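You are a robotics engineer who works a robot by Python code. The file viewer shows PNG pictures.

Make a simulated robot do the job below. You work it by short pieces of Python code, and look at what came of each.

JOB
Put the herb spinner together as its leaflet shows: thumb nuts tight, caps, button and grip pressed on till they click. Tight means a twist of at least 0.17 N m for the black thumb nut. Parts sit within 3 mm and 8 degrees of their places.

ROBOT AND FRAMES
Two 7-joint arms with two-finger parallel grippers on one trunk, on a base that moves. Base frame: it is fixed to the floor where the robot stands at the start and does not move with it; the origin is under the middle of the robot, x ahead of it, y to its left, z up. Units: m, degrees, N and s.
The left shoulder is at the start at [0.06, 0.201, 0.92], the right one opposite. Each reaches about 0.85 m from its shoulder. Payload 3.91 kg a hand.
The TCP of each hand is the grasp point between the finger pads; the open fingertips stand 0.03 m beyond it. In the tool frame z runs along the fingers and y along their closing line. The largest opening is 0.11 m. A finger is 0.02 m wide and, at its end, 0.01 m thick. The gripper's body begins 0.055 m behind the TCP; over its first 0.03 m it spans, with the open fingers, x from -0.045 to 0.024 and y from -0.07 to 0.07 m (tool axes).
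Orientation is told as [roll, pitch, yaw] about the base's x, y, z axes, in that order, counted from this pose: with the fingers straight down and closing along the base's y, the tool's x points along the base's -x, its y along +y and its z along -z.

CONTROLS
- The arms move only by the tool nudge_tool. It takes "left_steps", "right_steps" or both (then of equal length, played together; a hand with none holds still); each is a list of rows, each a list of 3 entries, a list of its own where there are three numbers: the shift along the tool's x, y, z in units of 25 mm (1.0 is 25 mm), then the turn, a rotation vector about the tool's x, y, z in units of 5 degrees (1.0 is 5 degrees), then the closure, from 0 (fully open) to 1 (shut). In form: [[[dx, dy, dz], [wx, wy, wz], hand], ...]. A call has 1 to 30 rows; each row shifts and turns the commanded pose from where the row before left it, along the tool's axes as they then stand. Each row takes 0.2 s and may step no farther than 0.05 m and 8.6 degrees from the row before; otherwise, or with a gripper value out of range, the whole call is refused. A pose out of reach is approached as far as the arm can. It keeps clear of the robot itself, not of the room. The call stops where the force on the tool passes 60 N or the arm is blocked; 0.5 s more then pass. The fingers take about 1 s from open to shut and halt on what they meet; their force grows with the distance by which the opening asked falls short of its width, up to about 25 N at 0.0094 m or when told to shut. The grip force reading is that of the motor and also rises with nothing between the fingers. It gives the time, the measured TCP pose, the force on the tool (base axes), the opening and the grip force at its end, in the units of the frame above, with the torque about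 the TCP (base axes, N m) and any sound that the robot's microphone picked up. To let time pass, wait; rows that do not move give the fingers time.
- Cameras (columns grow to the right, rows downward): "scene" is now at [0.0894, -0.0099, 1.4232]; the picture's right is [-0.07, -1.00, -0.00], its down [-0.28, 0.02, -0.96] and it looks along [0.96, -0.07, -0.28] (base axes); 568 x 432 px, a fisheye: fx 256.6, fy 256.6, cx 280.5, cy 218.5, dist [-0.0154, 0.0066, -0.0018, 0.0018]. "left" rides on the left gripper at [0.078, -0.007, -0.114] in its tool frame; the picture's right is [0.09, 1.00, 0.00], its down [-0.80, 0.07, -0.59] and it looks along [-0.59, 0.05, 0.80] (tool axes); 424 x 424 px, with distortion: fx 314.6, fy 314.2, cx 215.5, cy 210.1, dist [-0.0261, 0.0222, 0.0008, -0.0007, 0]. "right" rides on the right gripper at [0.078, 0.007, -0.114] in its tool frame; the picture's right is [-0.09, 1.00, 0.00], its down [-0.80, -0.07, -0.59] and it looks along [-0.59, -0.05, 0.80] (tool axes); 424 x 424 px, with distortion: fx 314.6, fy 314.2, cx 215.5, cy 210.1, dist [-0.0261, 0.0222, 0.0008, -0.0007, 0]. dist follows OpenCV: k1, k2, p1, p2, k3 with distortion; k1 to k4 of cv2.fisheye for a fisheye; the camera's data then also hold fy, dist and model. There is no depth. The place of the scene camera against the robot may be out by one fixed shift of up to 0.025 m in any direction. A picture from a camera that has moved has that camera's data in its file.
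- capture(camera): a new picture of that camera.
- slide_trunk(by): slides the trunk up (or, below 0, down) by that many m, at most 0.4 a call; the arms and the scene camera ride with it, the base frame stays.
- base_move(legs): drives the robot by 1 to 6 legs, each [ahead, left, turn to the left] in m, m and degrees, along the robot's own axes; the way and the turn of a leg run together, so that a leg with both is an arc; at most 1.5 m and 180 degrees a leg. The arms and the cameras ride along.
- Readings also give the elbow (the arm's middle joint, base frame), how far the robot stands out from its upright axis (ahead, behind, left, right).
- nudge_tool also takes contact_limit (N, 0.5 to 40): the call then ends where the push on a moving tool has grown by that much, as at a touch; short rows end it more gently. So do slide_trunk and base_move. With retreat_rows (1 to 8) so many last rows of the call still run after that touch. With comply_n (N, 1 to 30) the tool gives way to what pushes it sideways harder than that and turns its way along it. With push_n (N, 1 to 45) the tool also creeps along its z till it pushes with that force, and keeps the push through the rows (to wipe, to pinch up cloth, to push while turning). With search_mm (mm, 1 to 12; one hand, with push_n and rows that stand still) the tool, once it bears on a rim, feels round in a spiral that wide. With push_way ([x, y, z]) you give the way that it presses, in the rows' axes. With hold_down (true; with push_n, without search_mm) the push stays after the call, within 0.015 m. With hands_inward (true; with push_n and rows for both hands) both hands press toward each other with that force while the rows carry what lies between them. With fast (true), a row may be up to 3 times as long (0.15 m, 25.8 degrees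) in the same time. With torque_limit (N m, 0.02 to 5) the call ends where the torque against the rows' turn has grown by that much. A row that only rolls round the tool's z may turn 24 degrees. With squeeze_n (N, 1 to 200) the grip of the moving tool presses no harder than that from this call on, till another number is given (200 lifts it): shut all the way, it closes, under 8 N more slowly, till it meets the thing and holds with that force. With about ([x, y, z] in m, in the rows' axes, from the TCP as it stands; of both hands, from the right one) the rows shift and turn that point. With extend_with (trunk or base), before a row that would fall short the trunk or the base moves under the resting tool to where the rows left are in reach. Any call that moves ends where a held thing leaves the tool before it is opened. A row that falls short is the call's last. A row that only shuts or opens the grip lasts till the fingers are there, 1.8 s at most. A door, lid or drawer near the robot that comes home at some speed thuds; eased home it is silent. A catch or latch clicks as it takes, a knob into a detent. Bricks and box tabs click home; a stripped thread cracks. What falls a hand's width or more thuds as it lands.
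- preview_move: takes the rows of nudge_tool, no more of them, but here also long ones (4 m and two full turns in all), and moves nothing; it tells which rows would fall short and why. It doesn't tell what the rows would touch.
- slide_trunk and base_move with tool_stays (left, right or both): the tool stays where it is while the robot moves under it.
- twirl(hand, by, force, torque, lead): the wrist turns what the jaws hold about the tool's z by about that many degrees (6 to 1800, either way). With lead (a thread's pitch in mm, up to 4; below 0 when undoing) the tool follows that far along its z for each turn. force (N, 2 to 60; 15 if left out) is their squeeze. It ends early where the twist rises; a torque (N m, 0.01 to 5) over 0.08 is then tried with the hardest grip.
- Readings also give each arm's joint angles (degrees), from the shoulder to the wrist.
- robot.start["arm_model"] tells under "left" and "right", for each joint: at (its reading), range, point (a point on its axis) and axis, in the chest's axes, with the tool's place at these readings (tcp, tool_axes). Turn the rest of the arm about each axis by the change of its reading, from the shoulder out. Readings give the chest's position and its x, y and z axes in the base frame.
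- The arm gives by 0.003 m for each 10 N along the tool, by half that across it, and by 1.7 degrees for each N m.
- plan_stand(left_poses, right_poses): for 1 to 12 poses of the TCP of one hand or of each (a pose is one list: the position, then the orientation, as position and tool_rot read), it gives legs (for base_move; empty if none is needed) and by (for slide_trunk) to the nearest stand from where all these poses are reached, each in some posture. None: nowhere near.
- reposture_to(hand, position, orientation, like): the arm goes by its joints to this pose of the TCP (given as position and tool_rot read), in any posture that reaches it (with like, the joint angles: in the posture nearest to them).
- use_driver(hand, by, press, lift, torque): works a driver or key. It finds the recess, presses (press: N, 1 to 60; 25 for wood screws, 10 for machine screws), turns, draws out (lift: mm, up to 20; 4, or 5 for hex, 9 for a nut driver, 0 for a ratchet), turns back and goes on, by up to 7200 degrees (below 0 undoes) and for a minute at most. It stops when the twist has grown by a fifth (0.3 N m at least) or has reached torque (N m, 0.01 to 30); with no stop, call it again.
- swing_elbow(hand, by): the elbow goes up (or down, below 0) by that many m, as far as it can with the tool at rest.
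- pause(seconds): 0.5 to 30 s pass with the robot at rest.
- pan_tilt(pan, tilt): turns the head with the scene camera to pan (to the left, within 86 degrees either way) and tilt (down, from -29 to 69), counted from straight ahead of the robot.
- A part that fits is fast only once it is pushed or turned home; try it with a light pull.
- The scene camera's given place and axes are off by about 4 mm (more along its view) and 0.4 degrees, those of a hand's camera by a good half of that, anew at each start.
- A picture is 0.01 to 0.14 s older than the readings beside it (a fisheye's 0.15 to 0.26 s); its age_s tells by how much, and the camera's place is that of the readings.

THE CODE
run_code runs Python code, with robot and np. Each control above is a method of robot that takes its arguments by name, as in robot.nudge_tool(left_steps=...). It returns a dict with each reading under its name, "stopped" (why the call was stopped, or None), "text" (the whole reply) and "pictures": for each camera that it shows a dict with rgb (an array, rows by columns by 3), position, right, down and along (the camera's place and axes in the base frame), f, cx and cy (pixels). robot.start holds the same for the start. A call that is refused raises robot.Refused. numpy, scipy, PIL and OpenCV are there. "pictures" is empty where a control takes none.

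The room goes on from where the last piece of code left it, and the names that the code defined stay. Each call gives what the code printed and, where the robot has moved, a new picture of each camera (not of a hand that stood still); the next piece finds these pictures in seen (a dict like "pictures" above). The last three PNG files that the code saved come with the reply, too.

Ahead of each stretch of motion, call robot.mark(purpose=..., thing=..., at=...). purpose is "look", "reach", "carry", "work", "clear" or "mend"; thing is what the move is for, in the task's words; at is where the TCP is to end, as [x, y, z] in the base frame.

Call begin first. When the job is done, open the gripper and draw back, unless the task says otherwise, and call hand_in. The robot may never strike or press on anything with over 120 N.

Request:
begin()

```text
The code runs in /workdir/runs/start0.
time: 0.0
left_position: [0.3084, -0.0288, 1.172]
left_tool_rot: [0.1, 0.0, 0.0]
left_ft_force: [-0.7, 0.0, 0.3]
left_moment: [0.01, -0.01, 0.02]
left_grip_width: 0.11
left_grip_force: 0.0
left_joint angles: [-50.4, 24.3, 10.4, 57.9, -15.5, 115.1, 56.0]
left_elbow: [0.1522, 0.2083, 1.2461]
right_position: [0.251, -0.3677, 1.1427]
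right_tool_rot: [0.0, 0.0, 0.0]
right_ft_force: [-0.7, -0.1, -0.6]
right_moment: [0.0, -0.01, 0.0]
right_grip_width: 0.1099
right_grip_force: 0.1
right_joint angles: [-15.5, -16.3, -11.2, 80.2, -25.7, 115.2, -6.4]
right_elbow: [-0.0308, -0.3371, 1.2176]
trunk travel left (down, up): [-0.364, 0.226]
robot x, y, heading: [-0.0024, 0.0025, 0.2]
stands out: [0.359, 0.287, 0.298, 0.439]
chest position: [0.0005, -0.001, 0.9197]
chest axes: [[1.0, 0.0, -0.0008], [0.0, 1.0, 0.0009], [0.0008, -0.0009, 1.0]]
head pan, tilt: [-4.2, 16.1]
at 0 s; pictures: scene, right, left
```

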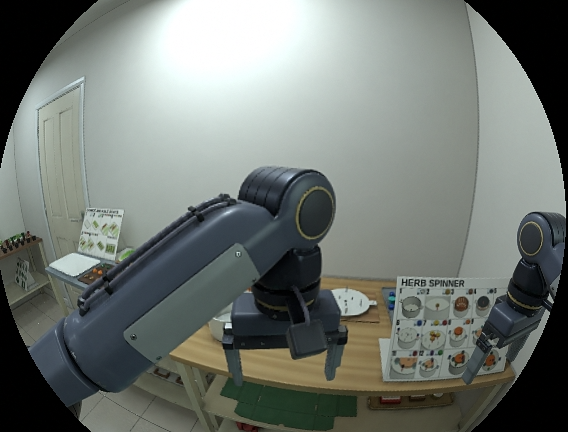

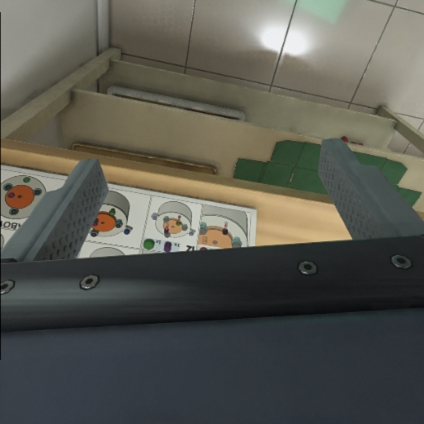

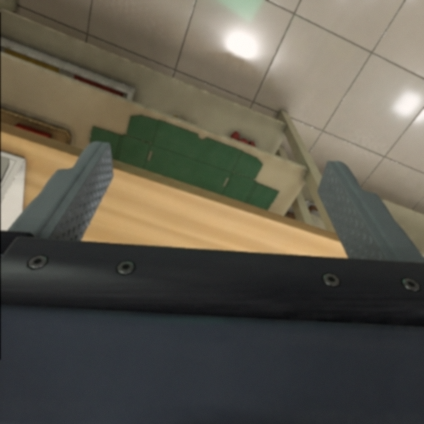

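```python
import json
from PIL import Image
print(robot.start.keys())
print(json.dumps(robot.start['arm_model'],default=str)[:5000])
for k,v in robot.start['pictures'].items():
    print(k,{a:b for a,b in v.items() if a!='rgb'})
im=Image.fromarray(robot.start['pictures']['scene']['rgb'])
im.crop((170,250,540,432)).resize((370*4,182*4),Image.LANCZOS).save('a.png')
print([m for m in dir(robot) if not m.startswith('_')])
```

```text
dict_keys(['stopped', 'text', 'time', 'left_position', 'left_tool_rot', 'left_ft_force', 'left_moment', 'left_grip_width', 'left_grip_force', 'left_joint angles', 'left_elbow', 'right_position', 'right_tool_rot', 'right_ft_force', 'right_moment', 'right_grip_width', 'right_grip_force', 'right_joint angles', 'right_elbow', 'trunk travel left (down, up)', 'robot x, y, heading', 'stands out', 'chest position', 'chest axes', 'head pan, tilt', 'pictures', 'arm_model'])
{"left": {"at": [-50.37, 24.26, 10.41, 57.92, -15.5, 115.13, 56.02], "range": [[-129.0, 129.0], [-84.0, 118.0], [-147.0, 147.0], [2.0, 152.0], [-164.0, 164.0], [-115.0, 115.0], [-172.0, 172.0]], "point": [[0.0594, 0.1469, -0.151], [0.0593, 0.2022, 0.0001], [0.0858, 0.2039, 0.098], [0.1476, 0.2077, 0.3263], [0.1981, 0.1328, 0.3688], [0.3053, -0.0264, 0.4592], [0.3054, -0.0265, 0.3892]], "axis": [[-0.0007, 0.3437, 0.9391], [0.7704, 0.5989, -0.2186], [-0.2613, -0.0162, -0.9651], [0.8628, 0.4444, -0.241], [-0.5055, 0.7503, -0.426], [0.8291, 0.559, 0.0008], [-0.0014, 0.0008, 1.0]], "slides": [false, false, false, false, false, false, false], "tcp": [0.3056, -0.0266, 0.2542], "tool_axes": [[-1.0, -0.0001, -0.0014], [-0.0001, 1.0, -0.0008], [0.0014, -0.0008, -1.0]]}, "right": {"at": [-15.52, -16.29, -11.21, 80.21, -25.71, 115.16, -6.41], "range": [[-129.0, 129.0], [-84.0, 118.0], [-147.0, 147.0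], [2.0, 152.0], [-164.0, 164.0], [-115.0, 115.0], [-172.0, 172.0]], "point": [[0.0594, -0.1455, -0.1508], [0.0593, -0.2006, 0.0004], [0.0318, -0.241, 0.0893], [-0.0323, -0.3354, 0.2966], [0.0574, -0.3455, 0.3391], [0.2481, -0.3669, 0.4296], [0.2482, -0.367, 0.3596]], "axis": [[0.0007, 0.3421, -0.9397], [-0.2678, 0.9054, 0.3294], [-0.271, -0.3989, 0.8761], [-0.0829, 0.9164, 0.3916], [0.8989, -0.1009, 0.4263], [0.1119, 0.9937, -0.0009], [0.0011, -0.0011, -1.0]], "slides": [false, false, false, false, false, false, false], "tcp": [0.2484, -0.3671, 0.2246], "tool_axes": [[-1.0, 0.0003, -0.0011], [0.0003, 1.0, -0.0011], [0.0011, -0.0011, -1.0]]}}
scene {'position': array([ 0.0894, -0.0099,  1.4232]), 'right': array([-7.260e-02, -9.974e-01, -8.000e-04]), 'down': array([-0.2769,  0.0209, -0.9607]), 'along': array([ 0.9582, -0.0695, -0.2777]), 'f': 256.6, 'cx': 280.5, 'cy': 218.5, 'fy': 256.6, 'dist': array([-0.0154,  0.0066, -0.0018,  0.0018]), 'model': 'fisheye', 'age_s': 0.251}
right {'position': array([ 0.174 , -0.3623,  1.2574]), 'right': array([0.088 , 0.9961, 0.    ]), 'down': array([ 0.8012, -0.0708,  0.5941]), 'along': array([ 0.5918, -0.0523, -0.8044]), 'f': 314.6, 'cx': 215.5, 'cy': 210.1, 'fy': 314.2, 'dist': array([-0.0261,  0.0222,  0.0008, -0.0007,  0.    ]), 'model': 'radial', 'age_s': 0.111}
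left {'position': array([ 0.2303, -0.036 ,  1.2868]), 'right': array([-0.0883,  0.9961,  0.0013]), 'down': array([0.8014, 0.0703, 0.594 ]), 'along': array([ 0.5917,  0.0535, -0.8044]), 'f': 314.6, 'cx': 215.5, 'cy': 210.1, 'fy': 314.2, 'dist': array([-0.0261,  0.0222,  0.0008, -0.0007,  0.    ]), 'model': 'radial', 'age_s': 0.106}
['Refused', 'start']
at 0 s; pictures: a.png
```

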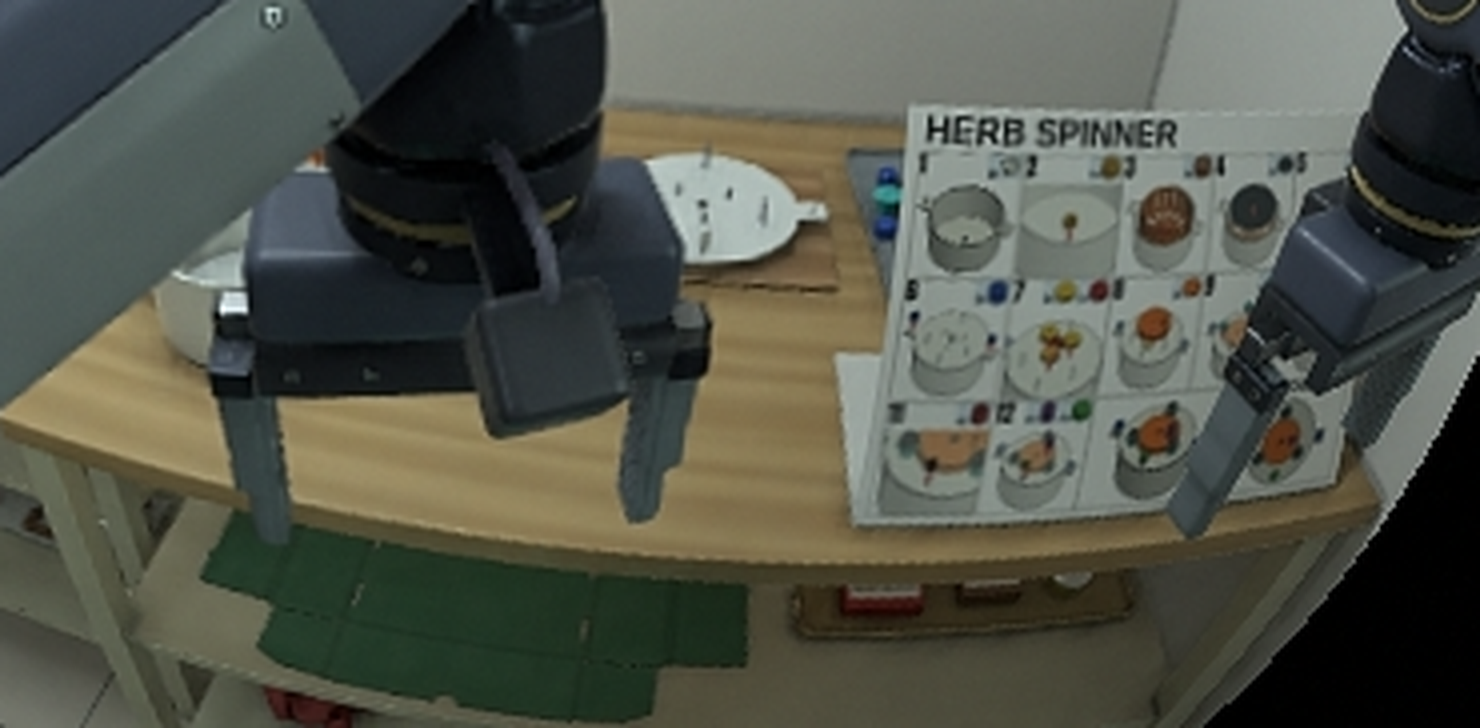

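```python
import cv2, numpy as np
from scipy.spatial.transform import Rotation as Rot
np.set_printoptions(precision=4,suppress=True,linewidth=160)
def Kof(p): return np.array([[p['f'],0,p['cx']],[0,p['fy'],p['cy']],[0,0,1.]])
def Rof(p): return np.stack([p['right'],p['down'],p['along']],1).astype(float)
def ray(p,uv):
    uv=np.array(uv,float).reshape(-1,1,2)
    if p['model']=='fisheye':
        x=(uv[:,0,0]-p['cx'])/p['f']; y=(uv[:,0,1]-p['cy'])/p['fy']
        td=np.hypot(x,y); k=p['dist']; t=td.copy()
        for _ in range(20):
            t=td/(1+k[0]*t**2+k[1]*t**4+k[2]*t**6+k[3]*t**8)
        s=np.sin(t)/np.maximum(td,1e-9)
        d=np.stack([x*s,y*s,np.cos(t)],1)
    else:
        n=cv2.undistortPoints(uv,Kof(p),np.array(p['dist'],float)).reshape(-1,2)
        d=np.c_[n,np.ones(len(n))]
    d=d@Rof(p).T; d/=np.linalg.norm(d,axis=1,keepdims=True)
    return d[0] if len(d)==1 else d
def proj(p,X):
    X=np.array(X,float).reshape(-1,3); c=(X-p['position'])@Rof(p)
    if p['model']=='fisheye':
        r=np.hypot(c[:,0],c[:,1]); t=np.arctan2(r,c[:,2]); k=p['dist']
        td=t*(1+k[0]*t**2+k[1]*t**4+k[2]*t**6+k[3]*t**8)
        s=td/np.maximum(r,1e-12)
        uv=np.c_[p['cx']+p['f']*c[:,0]*s,p['cy']+p['fy']*c[:,1]*s]
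    else:
        x=c[:,0]/c[:,2]; y=c[:,1]/c[:,2]; k1,k2,p1,p2,k3=p['dist']; r2=x*x+y*y
        g=1+k1*r2+k2*r2**2+k3*r2**3
        uv=np.c_[p['cx']+p['f']*(x*g+2*p1*x*y+p2*(r2+2*x*x)),p['cy']+p['fy']*(y*g+p1*(r2+2*y*y)+2*p2*x*y)]
    return uv[0] if len(uv)==1 else uv
def onz(p,uv,z):
    d=ray(p,uv); o=np.array(p['position'],float)
    if d.ndim==1: return o+d*(z-o[2])/d[2]
    return o+d*((z-o[2])/d[:,2])[:,None]
def tri(obs):
    A=np.zeros((3,3));b=np.zeros(3)
    for p,uv in obs:
        d=ray(p,uv); M=np.eye(3)-np.outer(d,d); A+=M; b+=M@p['position']
    X=np.linalg.solve(A,b)
    return X,[np.round(proj(p,X)-np.array(uv),1) for p,uv in obs]
def zoom(p,box=None,s=4,name='a.png',grid=0,rot=False,gain=1.0):
    rgb=p['rgb'] if isinstance(p,dict) else p
    if box is None: box=(0,0,rgb.shape[1],rgb.shape[0])
    x0,y0,x1,y1=[int(v) for v in box]
    x0=max(x0,0);y0=max(y0,0);x1=min(x1,rgb.shape[1]);y1=min(y1,rgb.shape[0])
    c=np.clip(rgb[y0:y1,x0:x1].astype(float)*gain,0,255).astype(np.uint8)
    c=cv2.resize(c,None,fx=s,fy=s,interpolation=cv2.INTER_CUBIC)
    if rot: c=np.ascontiguousarray(c[::-1,::-1])
    if grid and not rot:
        for u in range((x0//grid+1)*grid,x1,grid):
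            X=int((u-x0+.5)*s); cv2.line(c,(X,0),(X,8),(255,0,0),1); cv2.putText(c,str(u),(X-12,20),0,.4,(255,0,0),1)
            for v in range((y0//grid+1)*grid,y1,grid):
                Y=int((v-y0+.5)*s); cv2.circle(c,(X,Y),1,(255,0,0),-1)
        for v in range((y0//grid+1)*grid,y1,grid):
            Y=int((v-y0+.5)*s); cv2.line(c,(0,Y),(8,Y),(255,0,0),1); cv2.putText(c,str(v),(10,Y+4),0,.4,(255,0,0),1)
    if name: Image.fromarray(c).save(name)
    return c
R0=np.diag([-1.,1,-1])
def Rtool(rpy): return Rot.from_euler('xyz',rpy,degrees=True).as_matrix()@R0
P0=robot.start['pictures']
zoom(P0['right'],(0,100,424,280),3,'a.png',20)
zoom(P0['left'],(0,80,424,280),3,'b.png',20)
zoom(P0['scene'],(160,260,540,432),4,'c.png',20)
```

```text
at 0 s; pictures: a.png, b.png, c.png
```

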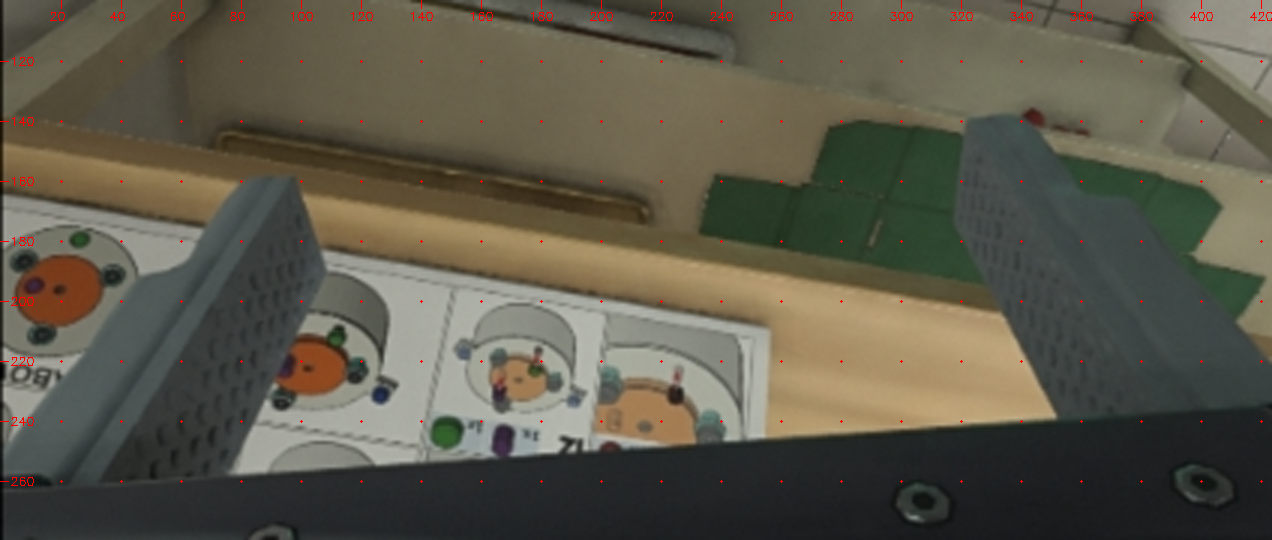

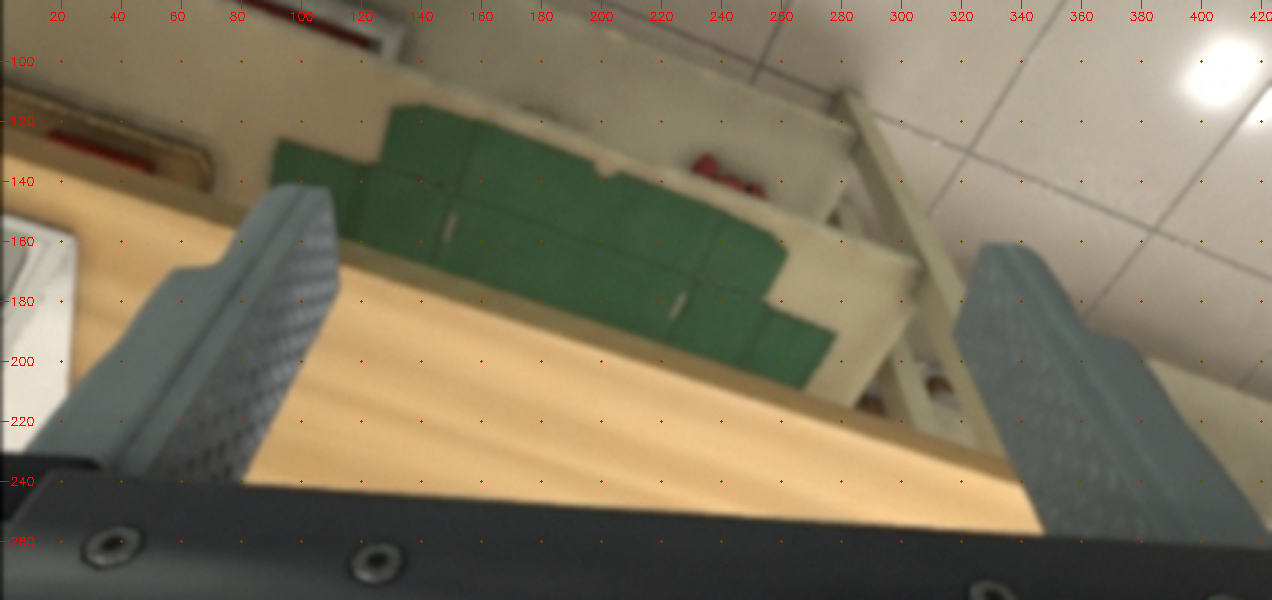

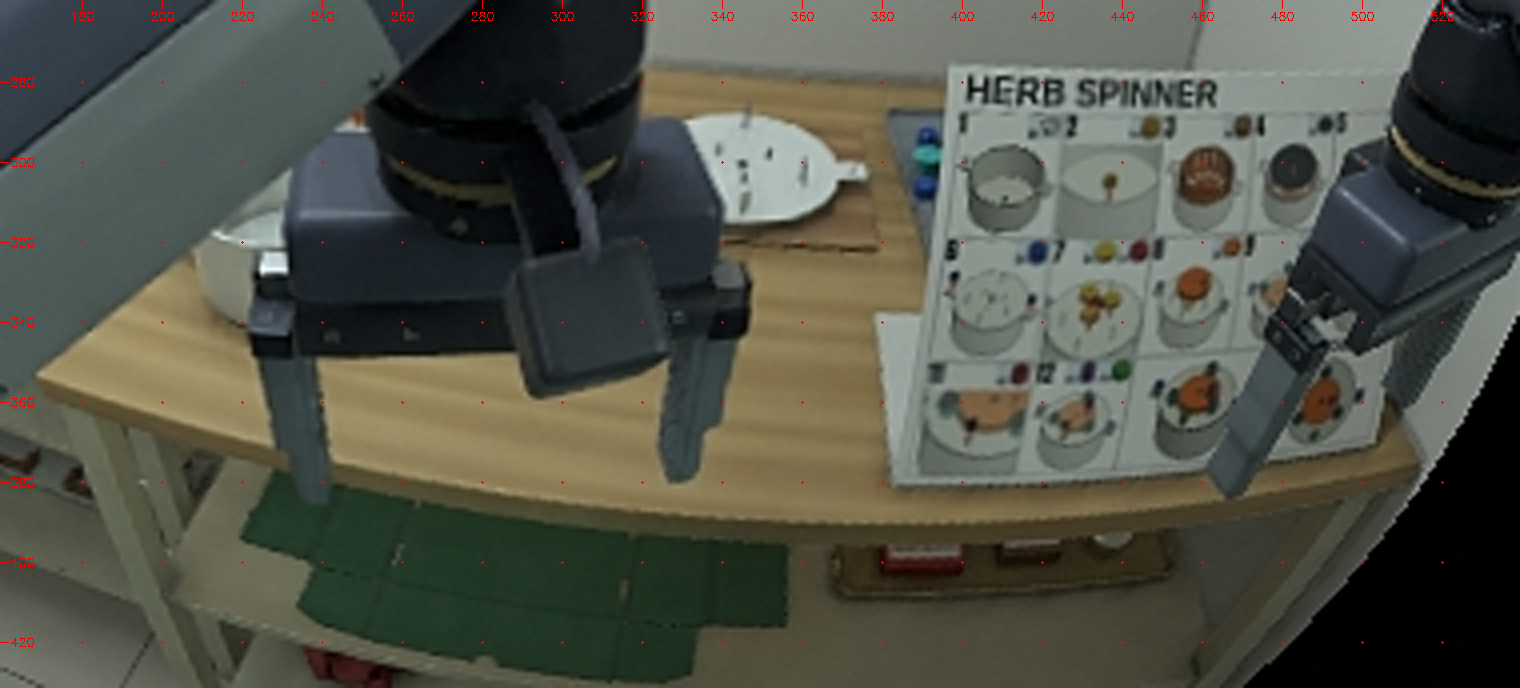

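```python
X,e=tri([(P0['scene'],(383,381)),(P0['right'],(255.5,209)),(P0['left'],(25,158))]); print(X,e)
z=X[2]
for n,uv in dict(tl=(169,353),tr=(514,375),mid=(340,389),backm=(340,276),lid=(345,300),bowl=(225,340),blue=(391,306),leafbr=(504,370),basebl=(378,338)).items(): print(n,onz(P0['scene'],uv,z))
print(onz(P0['right'],[(0,148),(200,183),(330,204)],z), onz(P0['left'],[(0,132),(200,195),(335,241)],z))
```

```text
[ 0.4894 -0.3228  0.8309] [array([-0.5, -0. ]), array([-0., -1.]), array([-1.1,  0.6])]
tl [0.6418 0.3016 0.8309]
tr [ 0.3242 -0.7571  0.8309]
mid [ 0.4903 -0.1975  0.8309]
backm [ 1.1248 -0.3699  0.8309]
lid [ 0.9216 -0.3333  0.8309]
bowl [0.7195 0.1267 0.8309]
blue [ 0.84   -0.5082  0.8309]
leafbr [ 0.3619 -0.7368  0.8309]
basebl [ 0.6719 -0.379   0.8309]
[[ 0.3456 -0.6973  0.8309]
 [ 0.4324 -0.4098  0.8309]
 [ 0.4919 -0.1987  0.8309]] [[ 0.4461 -0.347   0.8309]
 [ 0.5354 -0.0354  0.8309]
 [ 0.62    0.2334  0.8309]]
at 0 s; pictures: none, as the robot has not moved
```

```python
A=np.array([0.4894,-0.3228,0.831]);B=np.array([0.3619,-0.7368,0.831]); eu=(B-A)/np.linalg.norm(B-A)
p=P0['scene']; d=ray(p,(397,276)); t=((A-p['position'])@eu)/(d@eu); TL=p['position']+t*d; print(TL,np.linalg.norm(TL-A),(TL-A)/np.linalg.norm(TL-A))
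ev=(TL-A)/np.linalg.norm(TL-A); nrm=np.cross(eu,ev); print(nrm)
ST=dict(robot.start)
def upd(r):
    for k,v in r.items():
        if k!='pictures': ST[k]=v
    return r
def pose(h): return np.array(ST[h+'_position'],float),Rtool(ST[h+'_tool_rot'])
CMD={h:pose(h) for h in('left','right')}
GR={'left':0.,'right':0.}
def seg_rows(p0,Ra,p1,Rb,n,g0,g1):
    rows=[];rv=Rot.from_matrix(Ra.T@Rb).as_rotvec(); Rc=Ra; 
    for i in range(n):
        dp=Rc.T@((p1-p0)/n)
        rows.append([list(map(float,dp/0.025)),list(map(float,np.degrees(rv/n)/5)),float(g1)])
        Rc=Rc@Rot.from_rotvec(rv/n).as_matrix()
    return rows
def nrows(p0,Ra,p1,Rb,v=0.04,w=8.0):
    return max(1,int(np.ceil(max(np.linalg.norm(p1-p0)/v,np.degrees(Rot.from_matrix(Ra.T@Rb).magnitude())/w)-1e-6)))
def show(r,hs=('left','right')):
    print('t',r.get('time'),'stopped:',r['stopped'])
    for h in hs:
        print(h,'p',r[h+'_position'],'rot',r[h+'_tool_rot'],'F',r[h+'_ft_force'],'M',r[h+'_moment'],'w',r[h+'_grip_width'],'gf',r[h+'_grip_force'],'q',r[h+'_joint angles'],'elb',r[h+'_elbow'])
    known=set(robot.start.keys())
    for k,v in r.items():
        if k not in known: print('  ',k,':',v)
CAMT={'left':(np.array([0.078,-0.007,-0.114]),),'right':(np.array([0.078,0.007,-0.114]),)}
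CAMREL={}
for h in('left','right'):
    pp,RR=pose(h); CAMREL[h]=(RR.T@(P0[h]['position']-pp),RR.T@Rof(P0[h])); print(CAMREL[h])
def camat(h,pp,RR):
    c=dict(P0[h]); c['position']=pp+RR@CAMREL[h][0]; M=RR@CAMREL[h][1]; c['right'],c['down'],c['along']=M.T; return c
corn=np.array([A,B,B+(TL-A),TL])
for pp,rpy in [((0.25,-0.47,1.14),(0,-35,-17)),((0.25,-0.47,1.14),(0,-45,-17)),((0.28,-0.48,1.16),(0,-45,-17)),((0.30,-0.48,1.17),(0,-40,-17)),((0.33,-0.48,1.2),(0,-40,-12))]:
    c=camat('right',np.array(pp),Rtool(rpy)); print(pp,rpy,c['position'],proj(c,corn).round().tolist())
```

```text
[ 0.6301 -0.3661  1.0971] 0.3041033539231855 [ 0.4628 -0.1425  0.8749]
[-0.8362  0.2575  0.4843]
(array([ 0.0781, -0.007 , -0.1148]), array([[ 0.0883, -0.8014, -0.5917],
       [ 0.9961,  0.0713,  0.0521],
       [ 0.0004, -0.5939,  0.8045]]))
(array([ 0.077 ,  0.0054, -0.1147]), array([[-0.088 , -0.8012, -0.5918],
       [ 0.9961, -0.0708, -0.0523],
       [ 0.    , -0.5941,  0.8044]]))
(0.25, -0.47, 1.14) (0, -35, -17) [ 0.1283 -0.4272  1.1898] [[378.0, 13.0], [51.0, 45.0], [85.0, 259.0], [375.0, 240.0]]
(0.25, -0.47, 1.14) (0, -45, -17) [ 0.1219 -0.4252  1.1667] [[394.0, -51.0], [27.0, -11.0], [84.0, 220.0], [370.0, 200.0]]
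(0.28, -0.48, 1.16) (0, -45, -17) [ 0.1519 -0.4352  1.1867] [[408.0, -99.0], [9.0, -51.0], [75.0, 204.0], [379.0, 182.0]]
(0.3, -0.48, 1.17) (0, -40, -17) [ 0.1747 -0.436   1.2084] [[397.0, -85.0], [10.0, -40.0], [66.0, 213.0], [380.0, 191.0]]
(0.33, -0.48, 1.2) (0, -40, -12) [ 0.2013 -0.4471  1.2384] [[380.0, -118.0], [-43.0, -117.0], [24.0, 184.0], [356.0, 168.0]]
at 0 s; pictures: none, as the robot has not moved
```

```python
def path_rows(h,wps,v=0.04,w=8.0,start=None):
    p0,Ra=start if start is not None else CMD[h]; g=GR[h]; rows=[]
    for wp in wps:
        p1=np.array(wp[0],float); Rb=wp[1] if (wp[1] is not None and np.ndim(wp[1])==2) else (Ra if wp[1] is None else Rtool(wp[1]))
        g1=wp[2] if len(wp)>2 and wp[2] is not None else g
        n=wp[3] if len(wp)>3 else nrows(p0,Ra,p1,Rb,v,w)
        rows+=seg_rows(p0,Ra,p1,Rb,n,g,g1); p0,Ra,g=p1,Rb,g1
    return rows,(p0,Ra),g
lr,le,_=path_rows('left',[((0.30,0.30,1.17),(0,0,0),0,9)])
rr,re,_=path_rows('right',[((0.25,-0.47,1.14),(0,-41,-17),0,9)])
print(robot.preview_move(left_steps=lr,right_steps=rr)['text'])
robot.mark(purpose='look',thing='leaflet and parts',at=[0.25,-0.47,1.14])
r=upd(robot.nudge_tool(left_steps=lr,right_steps=rr)); show(r); CMD['left']=le; CMD['right']=re
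r=upd(robot.pan_tilt(pan=-12,tilt=35)); print(r['text'])
```

```text
every row is in reach
t 3.2 stopped: None
left p [0.2977, 0.299, 1.1717] rot [-0.1, 0.0, -0.1] F [0.5, -0.5, 0.0] M [0.05, 0.0, 0.01] w 0.11 gf 0.1 q [-115.6, 16.2, -125.5, 72.5, -7.0, 113.1, -13.6] elb [0.0181, 0.2338, 1.2546]
right p [0.249, -0.471, 1.1418] rot [0.0, -41.1, -17.1] F [0.8, -0.2, -0.7] M [0.03, 0.03, 0.01] w 0.1099 gf 0.0 q [-14.2, -38.0, -18.6, 93.6, -34.4, 76.4, -2.0] elb [-0.1413, -0.3399, 1.1508]
   left joints allow a turn about the tool's z of : [160.0, -210.0]
   right joints allow a turn about the tool's z of : [240.0, -190.0]
time: 4.4
left_position: [0.2985, 0.2989, 1.1708]
left_tool_rot: [0.1, -0.1, 0.0]
left_ft_force: [-0.4, -0.7, 0.8]
left_moment: [0.0, 0.02, -0.02]
left_grip_width: 0.11
left_grip_force: 0.1
left_joint angles: [-115.5, 16.3, -125.3, 72.7, -7.1, 113.0, -13.5]
left_elbow: [0.0182, 0.2334, 1.251]
right_position: [0.249, -0.4709, 1.1417]
right_tool_rot: [0.2, -40.9, -17.1]
right_ft_force: [0.3, -0.6, -0.1]
right_moment: [-0.01, 0.0, 0.0]
right_grip_width: 0.1099
right_grip_force: 0.1
right_joint angles: [-14.1, -38.0, -18.6, 93.6, -34.4, 76.4, -2.0]
right_elbow: [-0.1416, -0.3409, 1.1505]
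trunk travel left (down, up): [-0.364, 0.226]
robot x, y, heading: [-0.0024, 0.0025, 0.2]
stands out: [0.344, 0.287, 0.369, 0.542]
chest position: [-0.0006, 0.0008, 0.9194]
chest axes: [[1.0, 0.0, -0.0001], [0.0, 1.0, 0.0004], [0.0001, -0.0004, 1.0]]
head pan, tilt: [-12.0, 34.9]
at 4 s; pictures: scene, right, left
```

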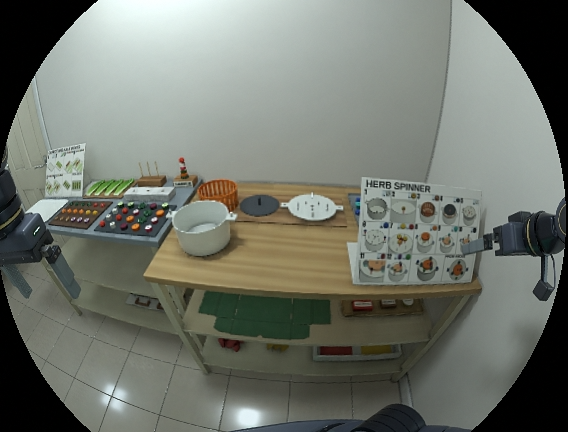

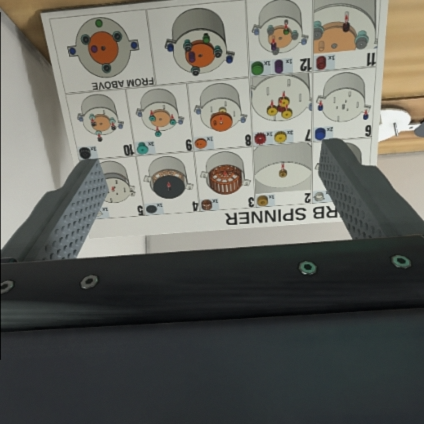

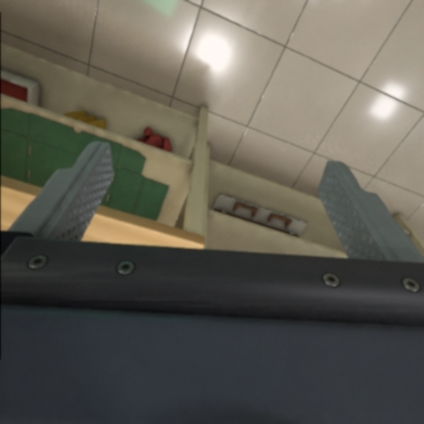

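```python
V1=dict(seen)
def stack(cam,n=6):
    acc=[];
    for i in range(n):
        r=robot.capture(camera=cam); p=r['pictures'][cam]; acc.append(p['rgb'].astype(float))
    q=dict(p); q['rgb']=np.clip(np.mean(acc,0)+.5,0,255).astype(np.uint8); return q
def rect(p,O,u,v,W,H,res,name='a.png',gain=1.0):
    xs=np.arange(0,W,res); ys=np.arange(0,H,res)
    G=O[None,None]+xs[None,:,None]*u+ys[:,None,None]*v
    uv=proj(p,G.reshape(-1,3)).reshape(len(ys),len(xs),2).astype(np.float32)
    im=cv2.remap(p['rgb'],uv[...,0],uv[...,1],cv2.INTER_CUBIC)
    im=np.clip(im*gain,0,255).astype(np.uint8)
    if name: Image.fromarray(im).save(name)
    return im
pr=stack('right',4); ps=stack('scene',4); V1['right']=pr; V1['scene']=ps
rect(pr,TL-0.01*eu+0.01*ev,eu,-ev,0.46,0.33,0.0003,'a.png',1.3)
rect(ps,TL-0.01*eu+0.01*ev,eu,-ev,0.46,0.33,0.0004,'b.png',1.3)
zoom(ps,(140,165,380,300),6,'c.png',20)
```

```text
at 4 s; pictures: a.png, b.png, c.png
```

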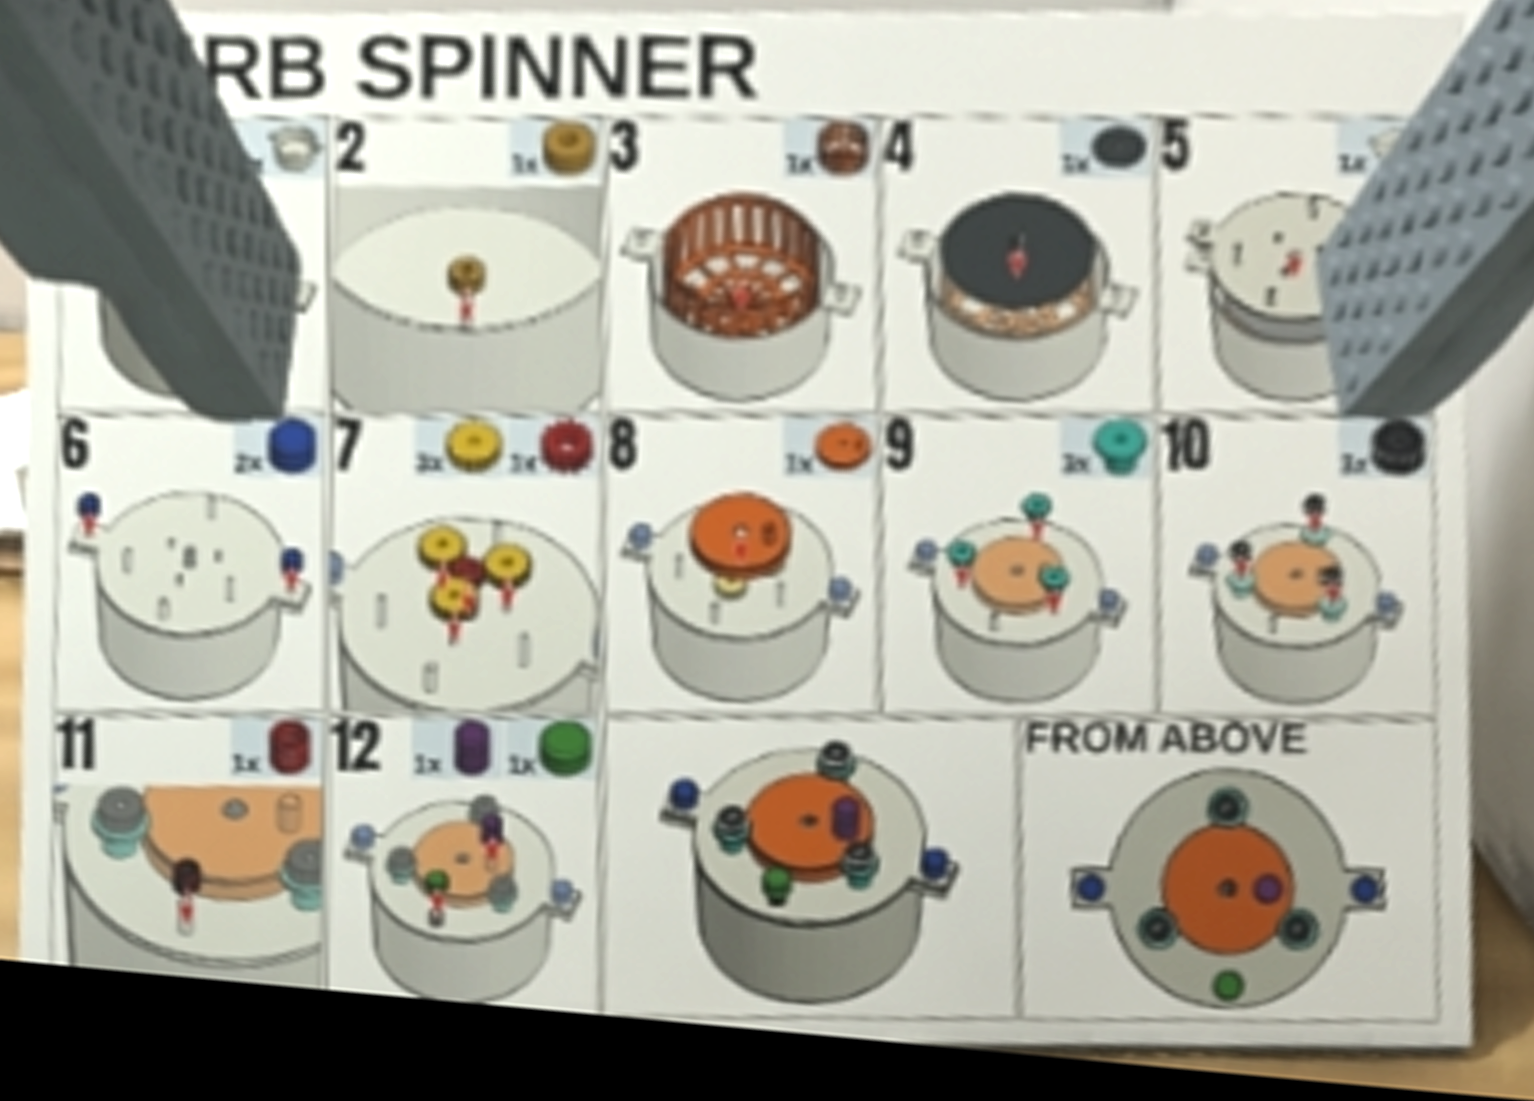

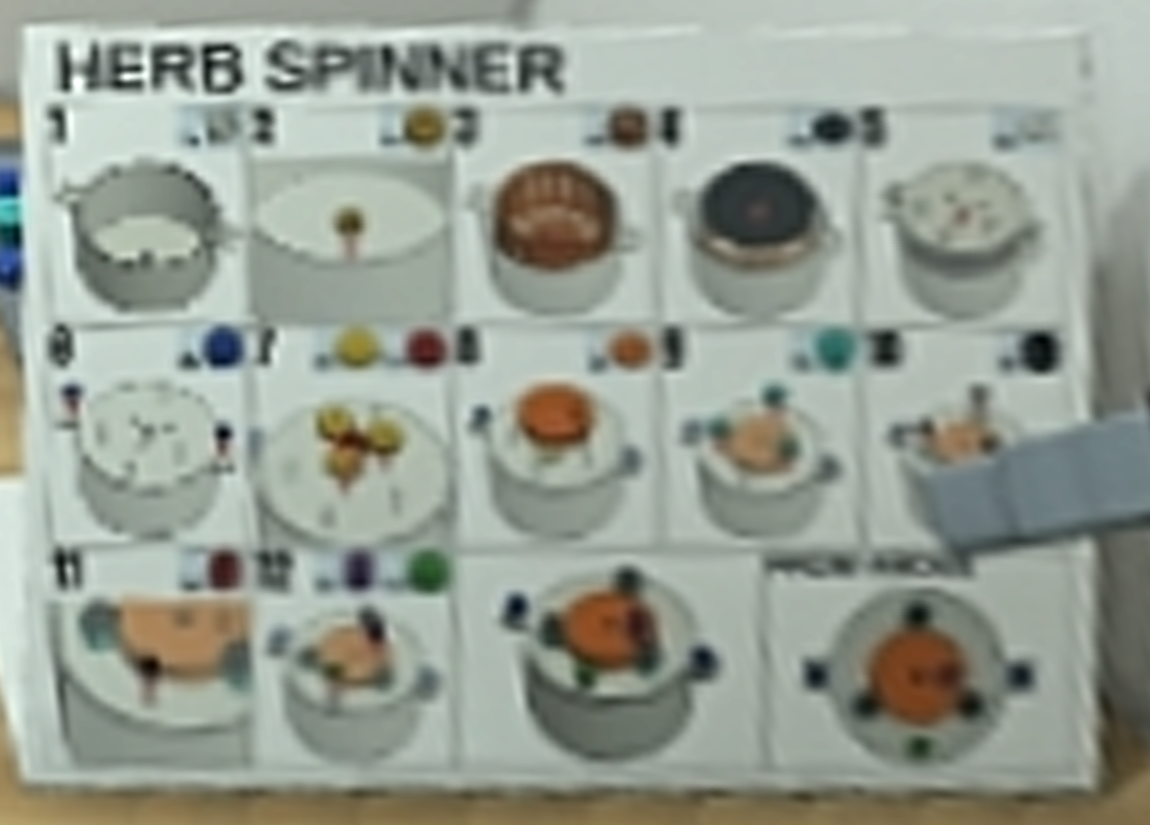

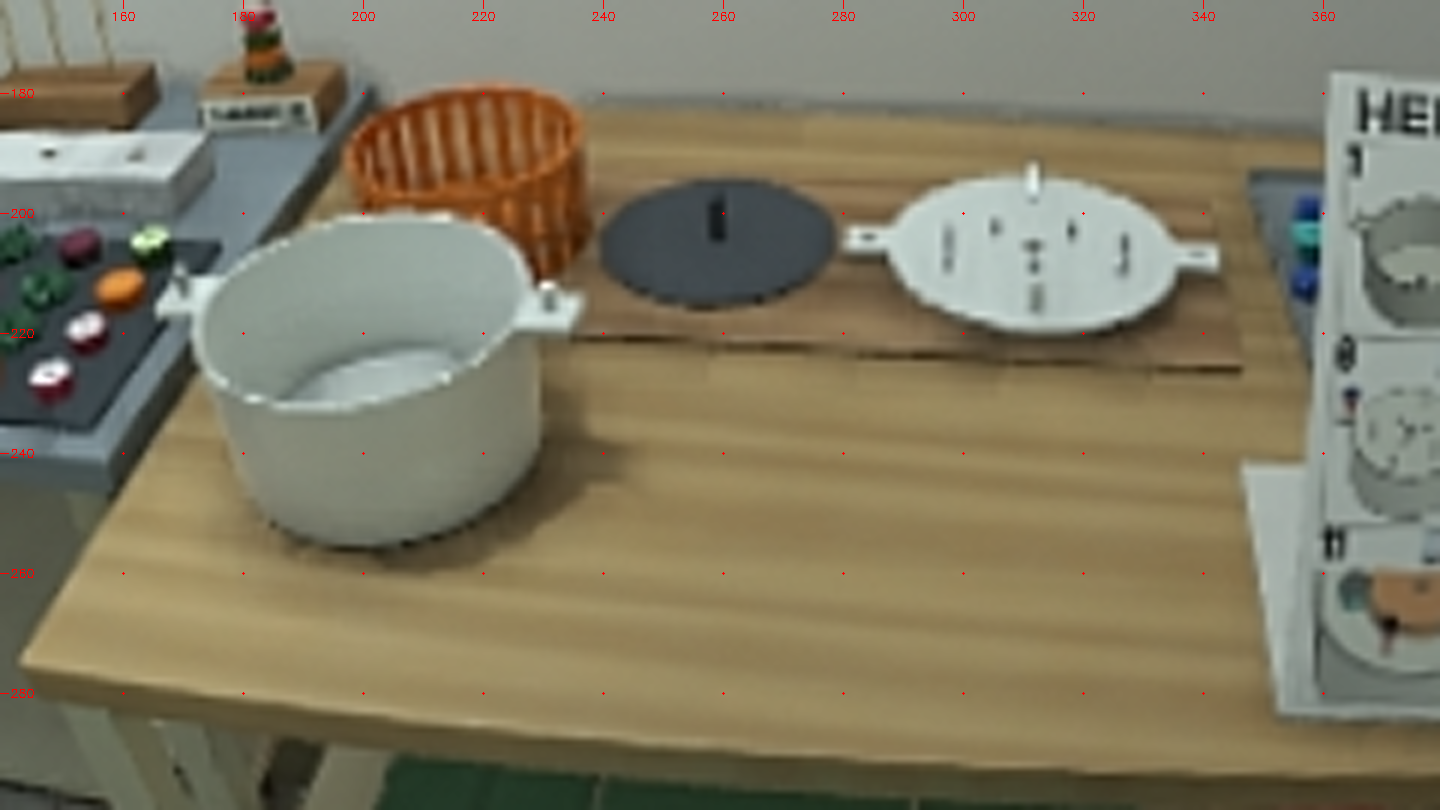

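```python
robot.mark(purpose='look',thing='small parts behind the leaflet',at=[0.25,-0.47,1.36])
r=upd(robot.slide_trunk(by=0.22)); show(r); print(r['stands out'],r['chest position'],r['trunk travel left (down, up)'])
V2={c:stack(c,3) for c in('scene','right')}
zoom(V2['scene'],(150,190,480,350),4,'a.png',20)
zoom(V2['right'],(0,0,424,260),3,'b.png',rot=True)
```

```text
t 7.7 stopped: None
left p [0.2988, 0.299, 1.3917] rot [0.1, -0.1, 0.0] F [0.0, 0.1, -1.0] M [0.01, -0.02, 0.01] w 0.11 gf 0.2 q [-115.4, 16.2, -125.2, 72.5, -7.2, 113.1, -13.5] elb [0.0182, 0.2325, 1.4747]
right p [0.2486, -0.4717, 1.3602] rot [0.2, -40.9, -17.1] F [-0.4, 0.0, -0.3] M [-0.06, 0.0, -0.03] w 0.1099 gf 0.1 q [-14.5, -38.2, -18.7, 93.6, -34.7, 76.6, -1.9] elb [-0.1427, -0.343, 1.3741]
[0.345, 0.287, 0.369, 0.542] [-0.0002, -0.0003, 1.1392] [-0.584, 0.006]
at 8 s; pictures: scene, right, left, a.png, b.png
```

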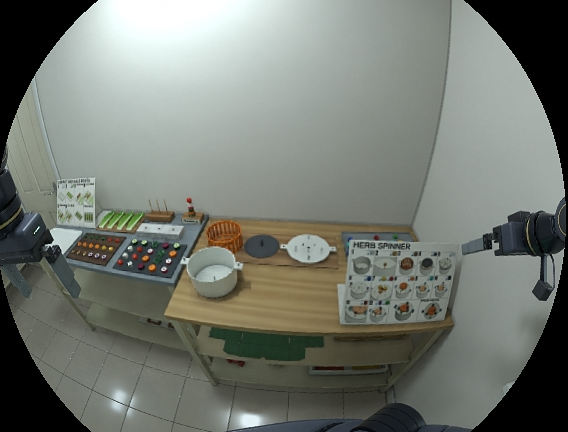

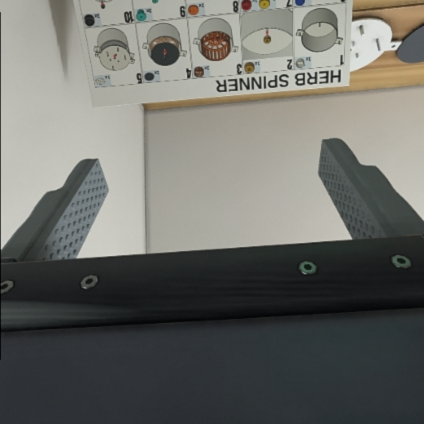

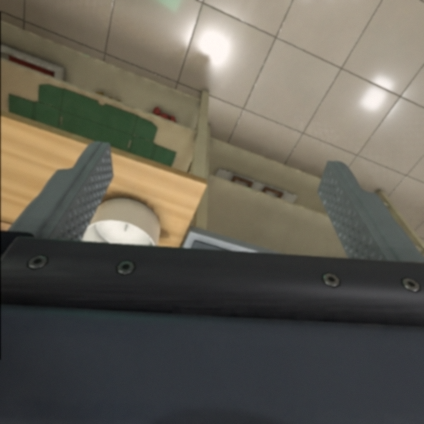

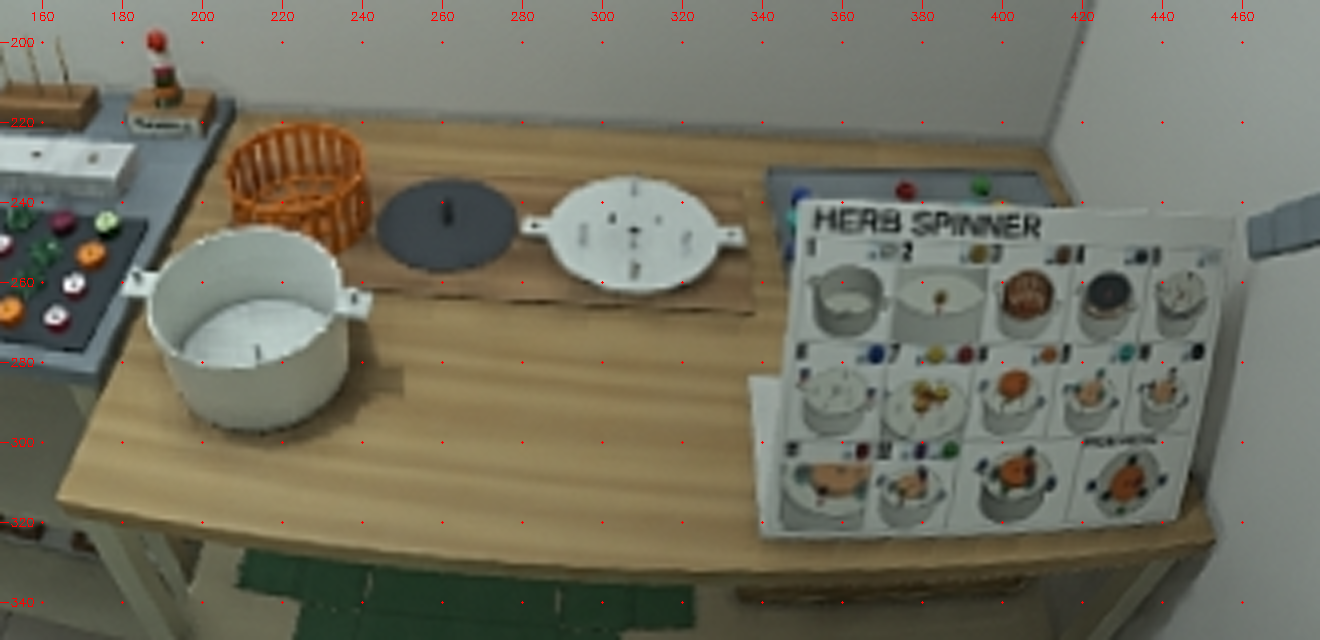

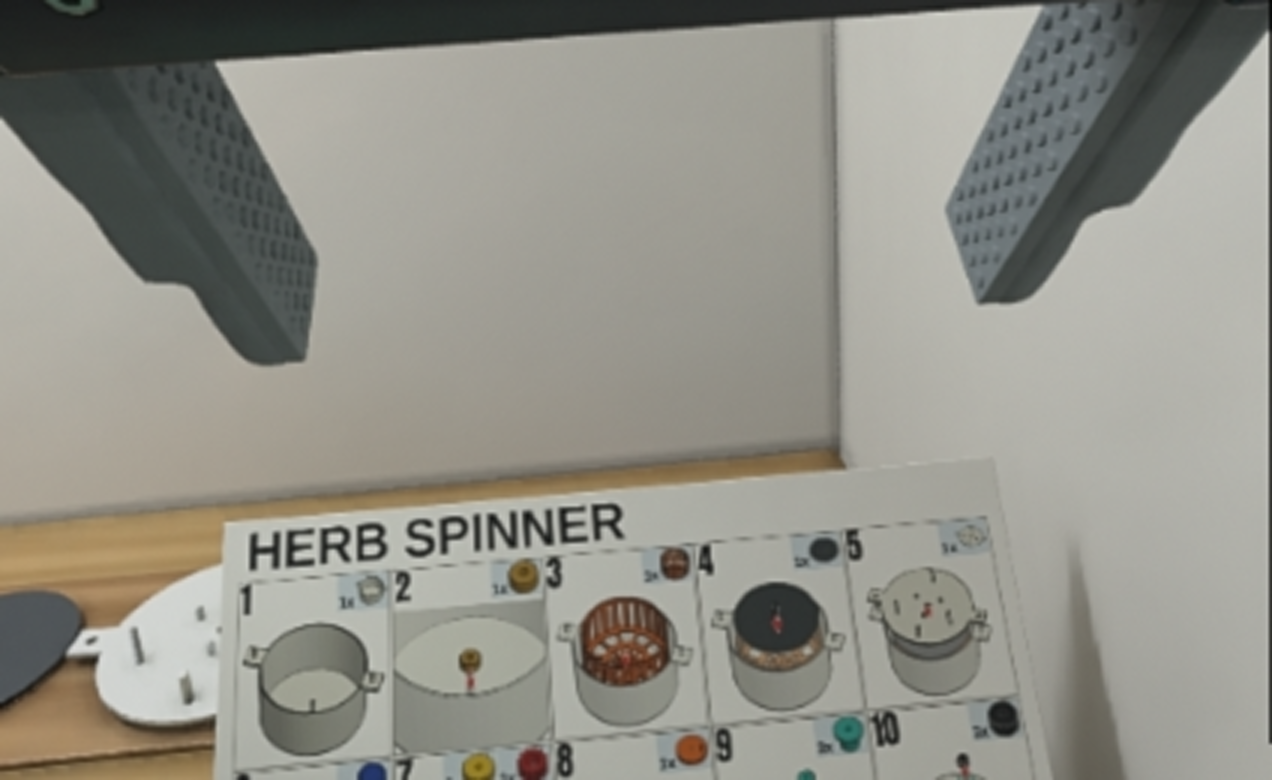

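```python
s2=V2['scene']; s1=V1['scene']
print(s1['position'],s2['position'])
for n,a,b in [('table FL',(143,275),(163.5,313)),('bowl stud R',(230.5,212),(238,263)),('bowl stud L',(169.5,209),(183,257.5)),('lid centre',(311.5,209),(307.5,250)),('mat BL',(347.3,193),(341,231.5)),('leaf TL',(361,176.5),(349.5,238.5)),('leaf BL',(352.3,283.5),(339,323.5)),('board FR',(346,225.5),(338,267)),('disc top',(258.8,197.5),(261,239))]:
    print(n,*tri([(s1,a),(s2,b)]))
FL=onz(s2,(163.5,313),0.83);FR=onz(s2,(453,324),0.83); print(FL,FR)
th=np.arctan2(-(FL-FR)[0],(FL-FR)[1]); print(np.degrees(th))
TH=np.radians(-16.8); EU=np.array([np.cos(TH),np.sin(TH),0]); EV=np.array([-np.sin(TH),np.cos(TH),0]); EZ=np.array([0,0,1.])
def T(X): X=np.array(X); return np.stack([X@EU,X@EV,X[...,2]],-1)
def W(u,v,z): return u*EU+v*EV+z*EZ
for n,uv,z in [('FL',(163.5,313),.83),('FR',(453,324),.83),('BR',(410,226),.83),('BL',(208,217.5),.83),('matBL',(341,231.5),.833),('matBR',(408,232),.833),('red',(375.5,236.5),.845),('green',(394.5,235.5),.845),('blue',(349,238),.845),('lid',(307.5,248),.85),('disc',(261,245),.84),('basket',(224,231),.92),('bowl',(211,263.5),.95),('leafTL',(349.5,238.5),1.097),('leafTR',(463,243),1.097),('baseBL',(336.5,283.5),.833)]:
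    print(n,T(onz(s2,uv,z)))
def top(p,u0,u1,v0,v1,z,res=0.001,name='a.png',gain=1.0,g=0.05):
    im=rect(p,W(u1,v1,z),-EV,-EU,v1-v0,u1-u0,res,None,gain).copy()
    if g:
        for v in np.arange(np.ceil(v0/g)*g,v1,g):
            X=int(round((v1-v)/res)); cv2.putText(im,'%.2f'%v,(X-15,12),0,.4,(255,0,0),1)
            for u in np.arange(np.ceil(u0/g)*g,u1,g): cv2.circle(im,(X,int(round((u1-u)/res))),1,(255,0,0),-1)
        for u in np.arange(np.ceil(u0/g)*g,u1,g): cv2.putText(im,'%.2f'%u,(0,int(round((u1-u)/res))+4),0,.4,(255,0,0),1)
    if name: Image.fromarray(im).save(name)
    return im
top(s2,0.45,1.25,-0.75,0.6,0.83);
```

```text
[ 0.0774 -0.0234  1.3855] [ 0.0775 -0.0235  1.6052]
table FL [0.666  0.3157 0.8049] [array([ 0.2, -0.1]), array([-0.1,  0.1])]
bowl stud R [ 0.7439 -0.0084  0.9564] [array([ 0.2, -0. ]), array([-0.1,  0. ])]
bowl stud L [0.8121 0.2003 0.9539] [array([-0.4,  0.1]), array([ 0.4, -0.1])]
lid centre [ 0.89   -0.3214  0.8328] [array([-0.3, -0. ]), array([0.2, 0. ])]
mat BL [ 0.9827 -0.5241  0.834 ] [array([-0.,  0.]), array([-0., -0.])]
leaf TL [ 0.638  -0.3692  1.093 ] [array([-0., -0.]), array([0., 0.])]
leaf BL [ 0.4901 -0.3201  0.8334] [array([-0.3, -0.1]), array([0.3, 0.1])]
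board FR [ 0.7592 -0.4177  0.8299] [array([0.1, 0. ]), array([-0.1, -0. ])]
disc top [ 0.9825 -0.1246  0.8568] [array([-0.1,  0. ]), array([ 0.1, -0. ])]
[0.6478 0.3046 0.83  ] [ 0.3264 -0.758   0.83  ]
-16.831146316138792
FL [0.5321 0.4789 0.83  ]
FR [ 0.5315 -0.6313  0.83  ]
BR [ 1.1728 -0.6282  0.83  ]
BL [1.1623 0.4877 0.83  ]
matBL [ 1.0935 -0.2179  0.833 ]
matBR [ 1.1127 -0.5939  0.833 ]
red [ 1.0489 -0.3878  0.845 ]
green [ 1.0627 -0.4952  0.845 ]
blue [ 1.0293 -0.2488  0.845 ]
lid [ 0.9391 -0.0482  0.85  ]
disc [0.954  0.1625 0.84  ]
basket [0.9403 0.3234 0.92  ]
bowl [0.7063 0.3085 0.95  ]
leafTL [ 0.7125 -0.1677  1.097 ]
leafTR [ 0.7054 -0.6127  1.097 ]
baseBL [ 0.7512 -0.1666  0.833 ]
at 8 s; pictures: a.png
```

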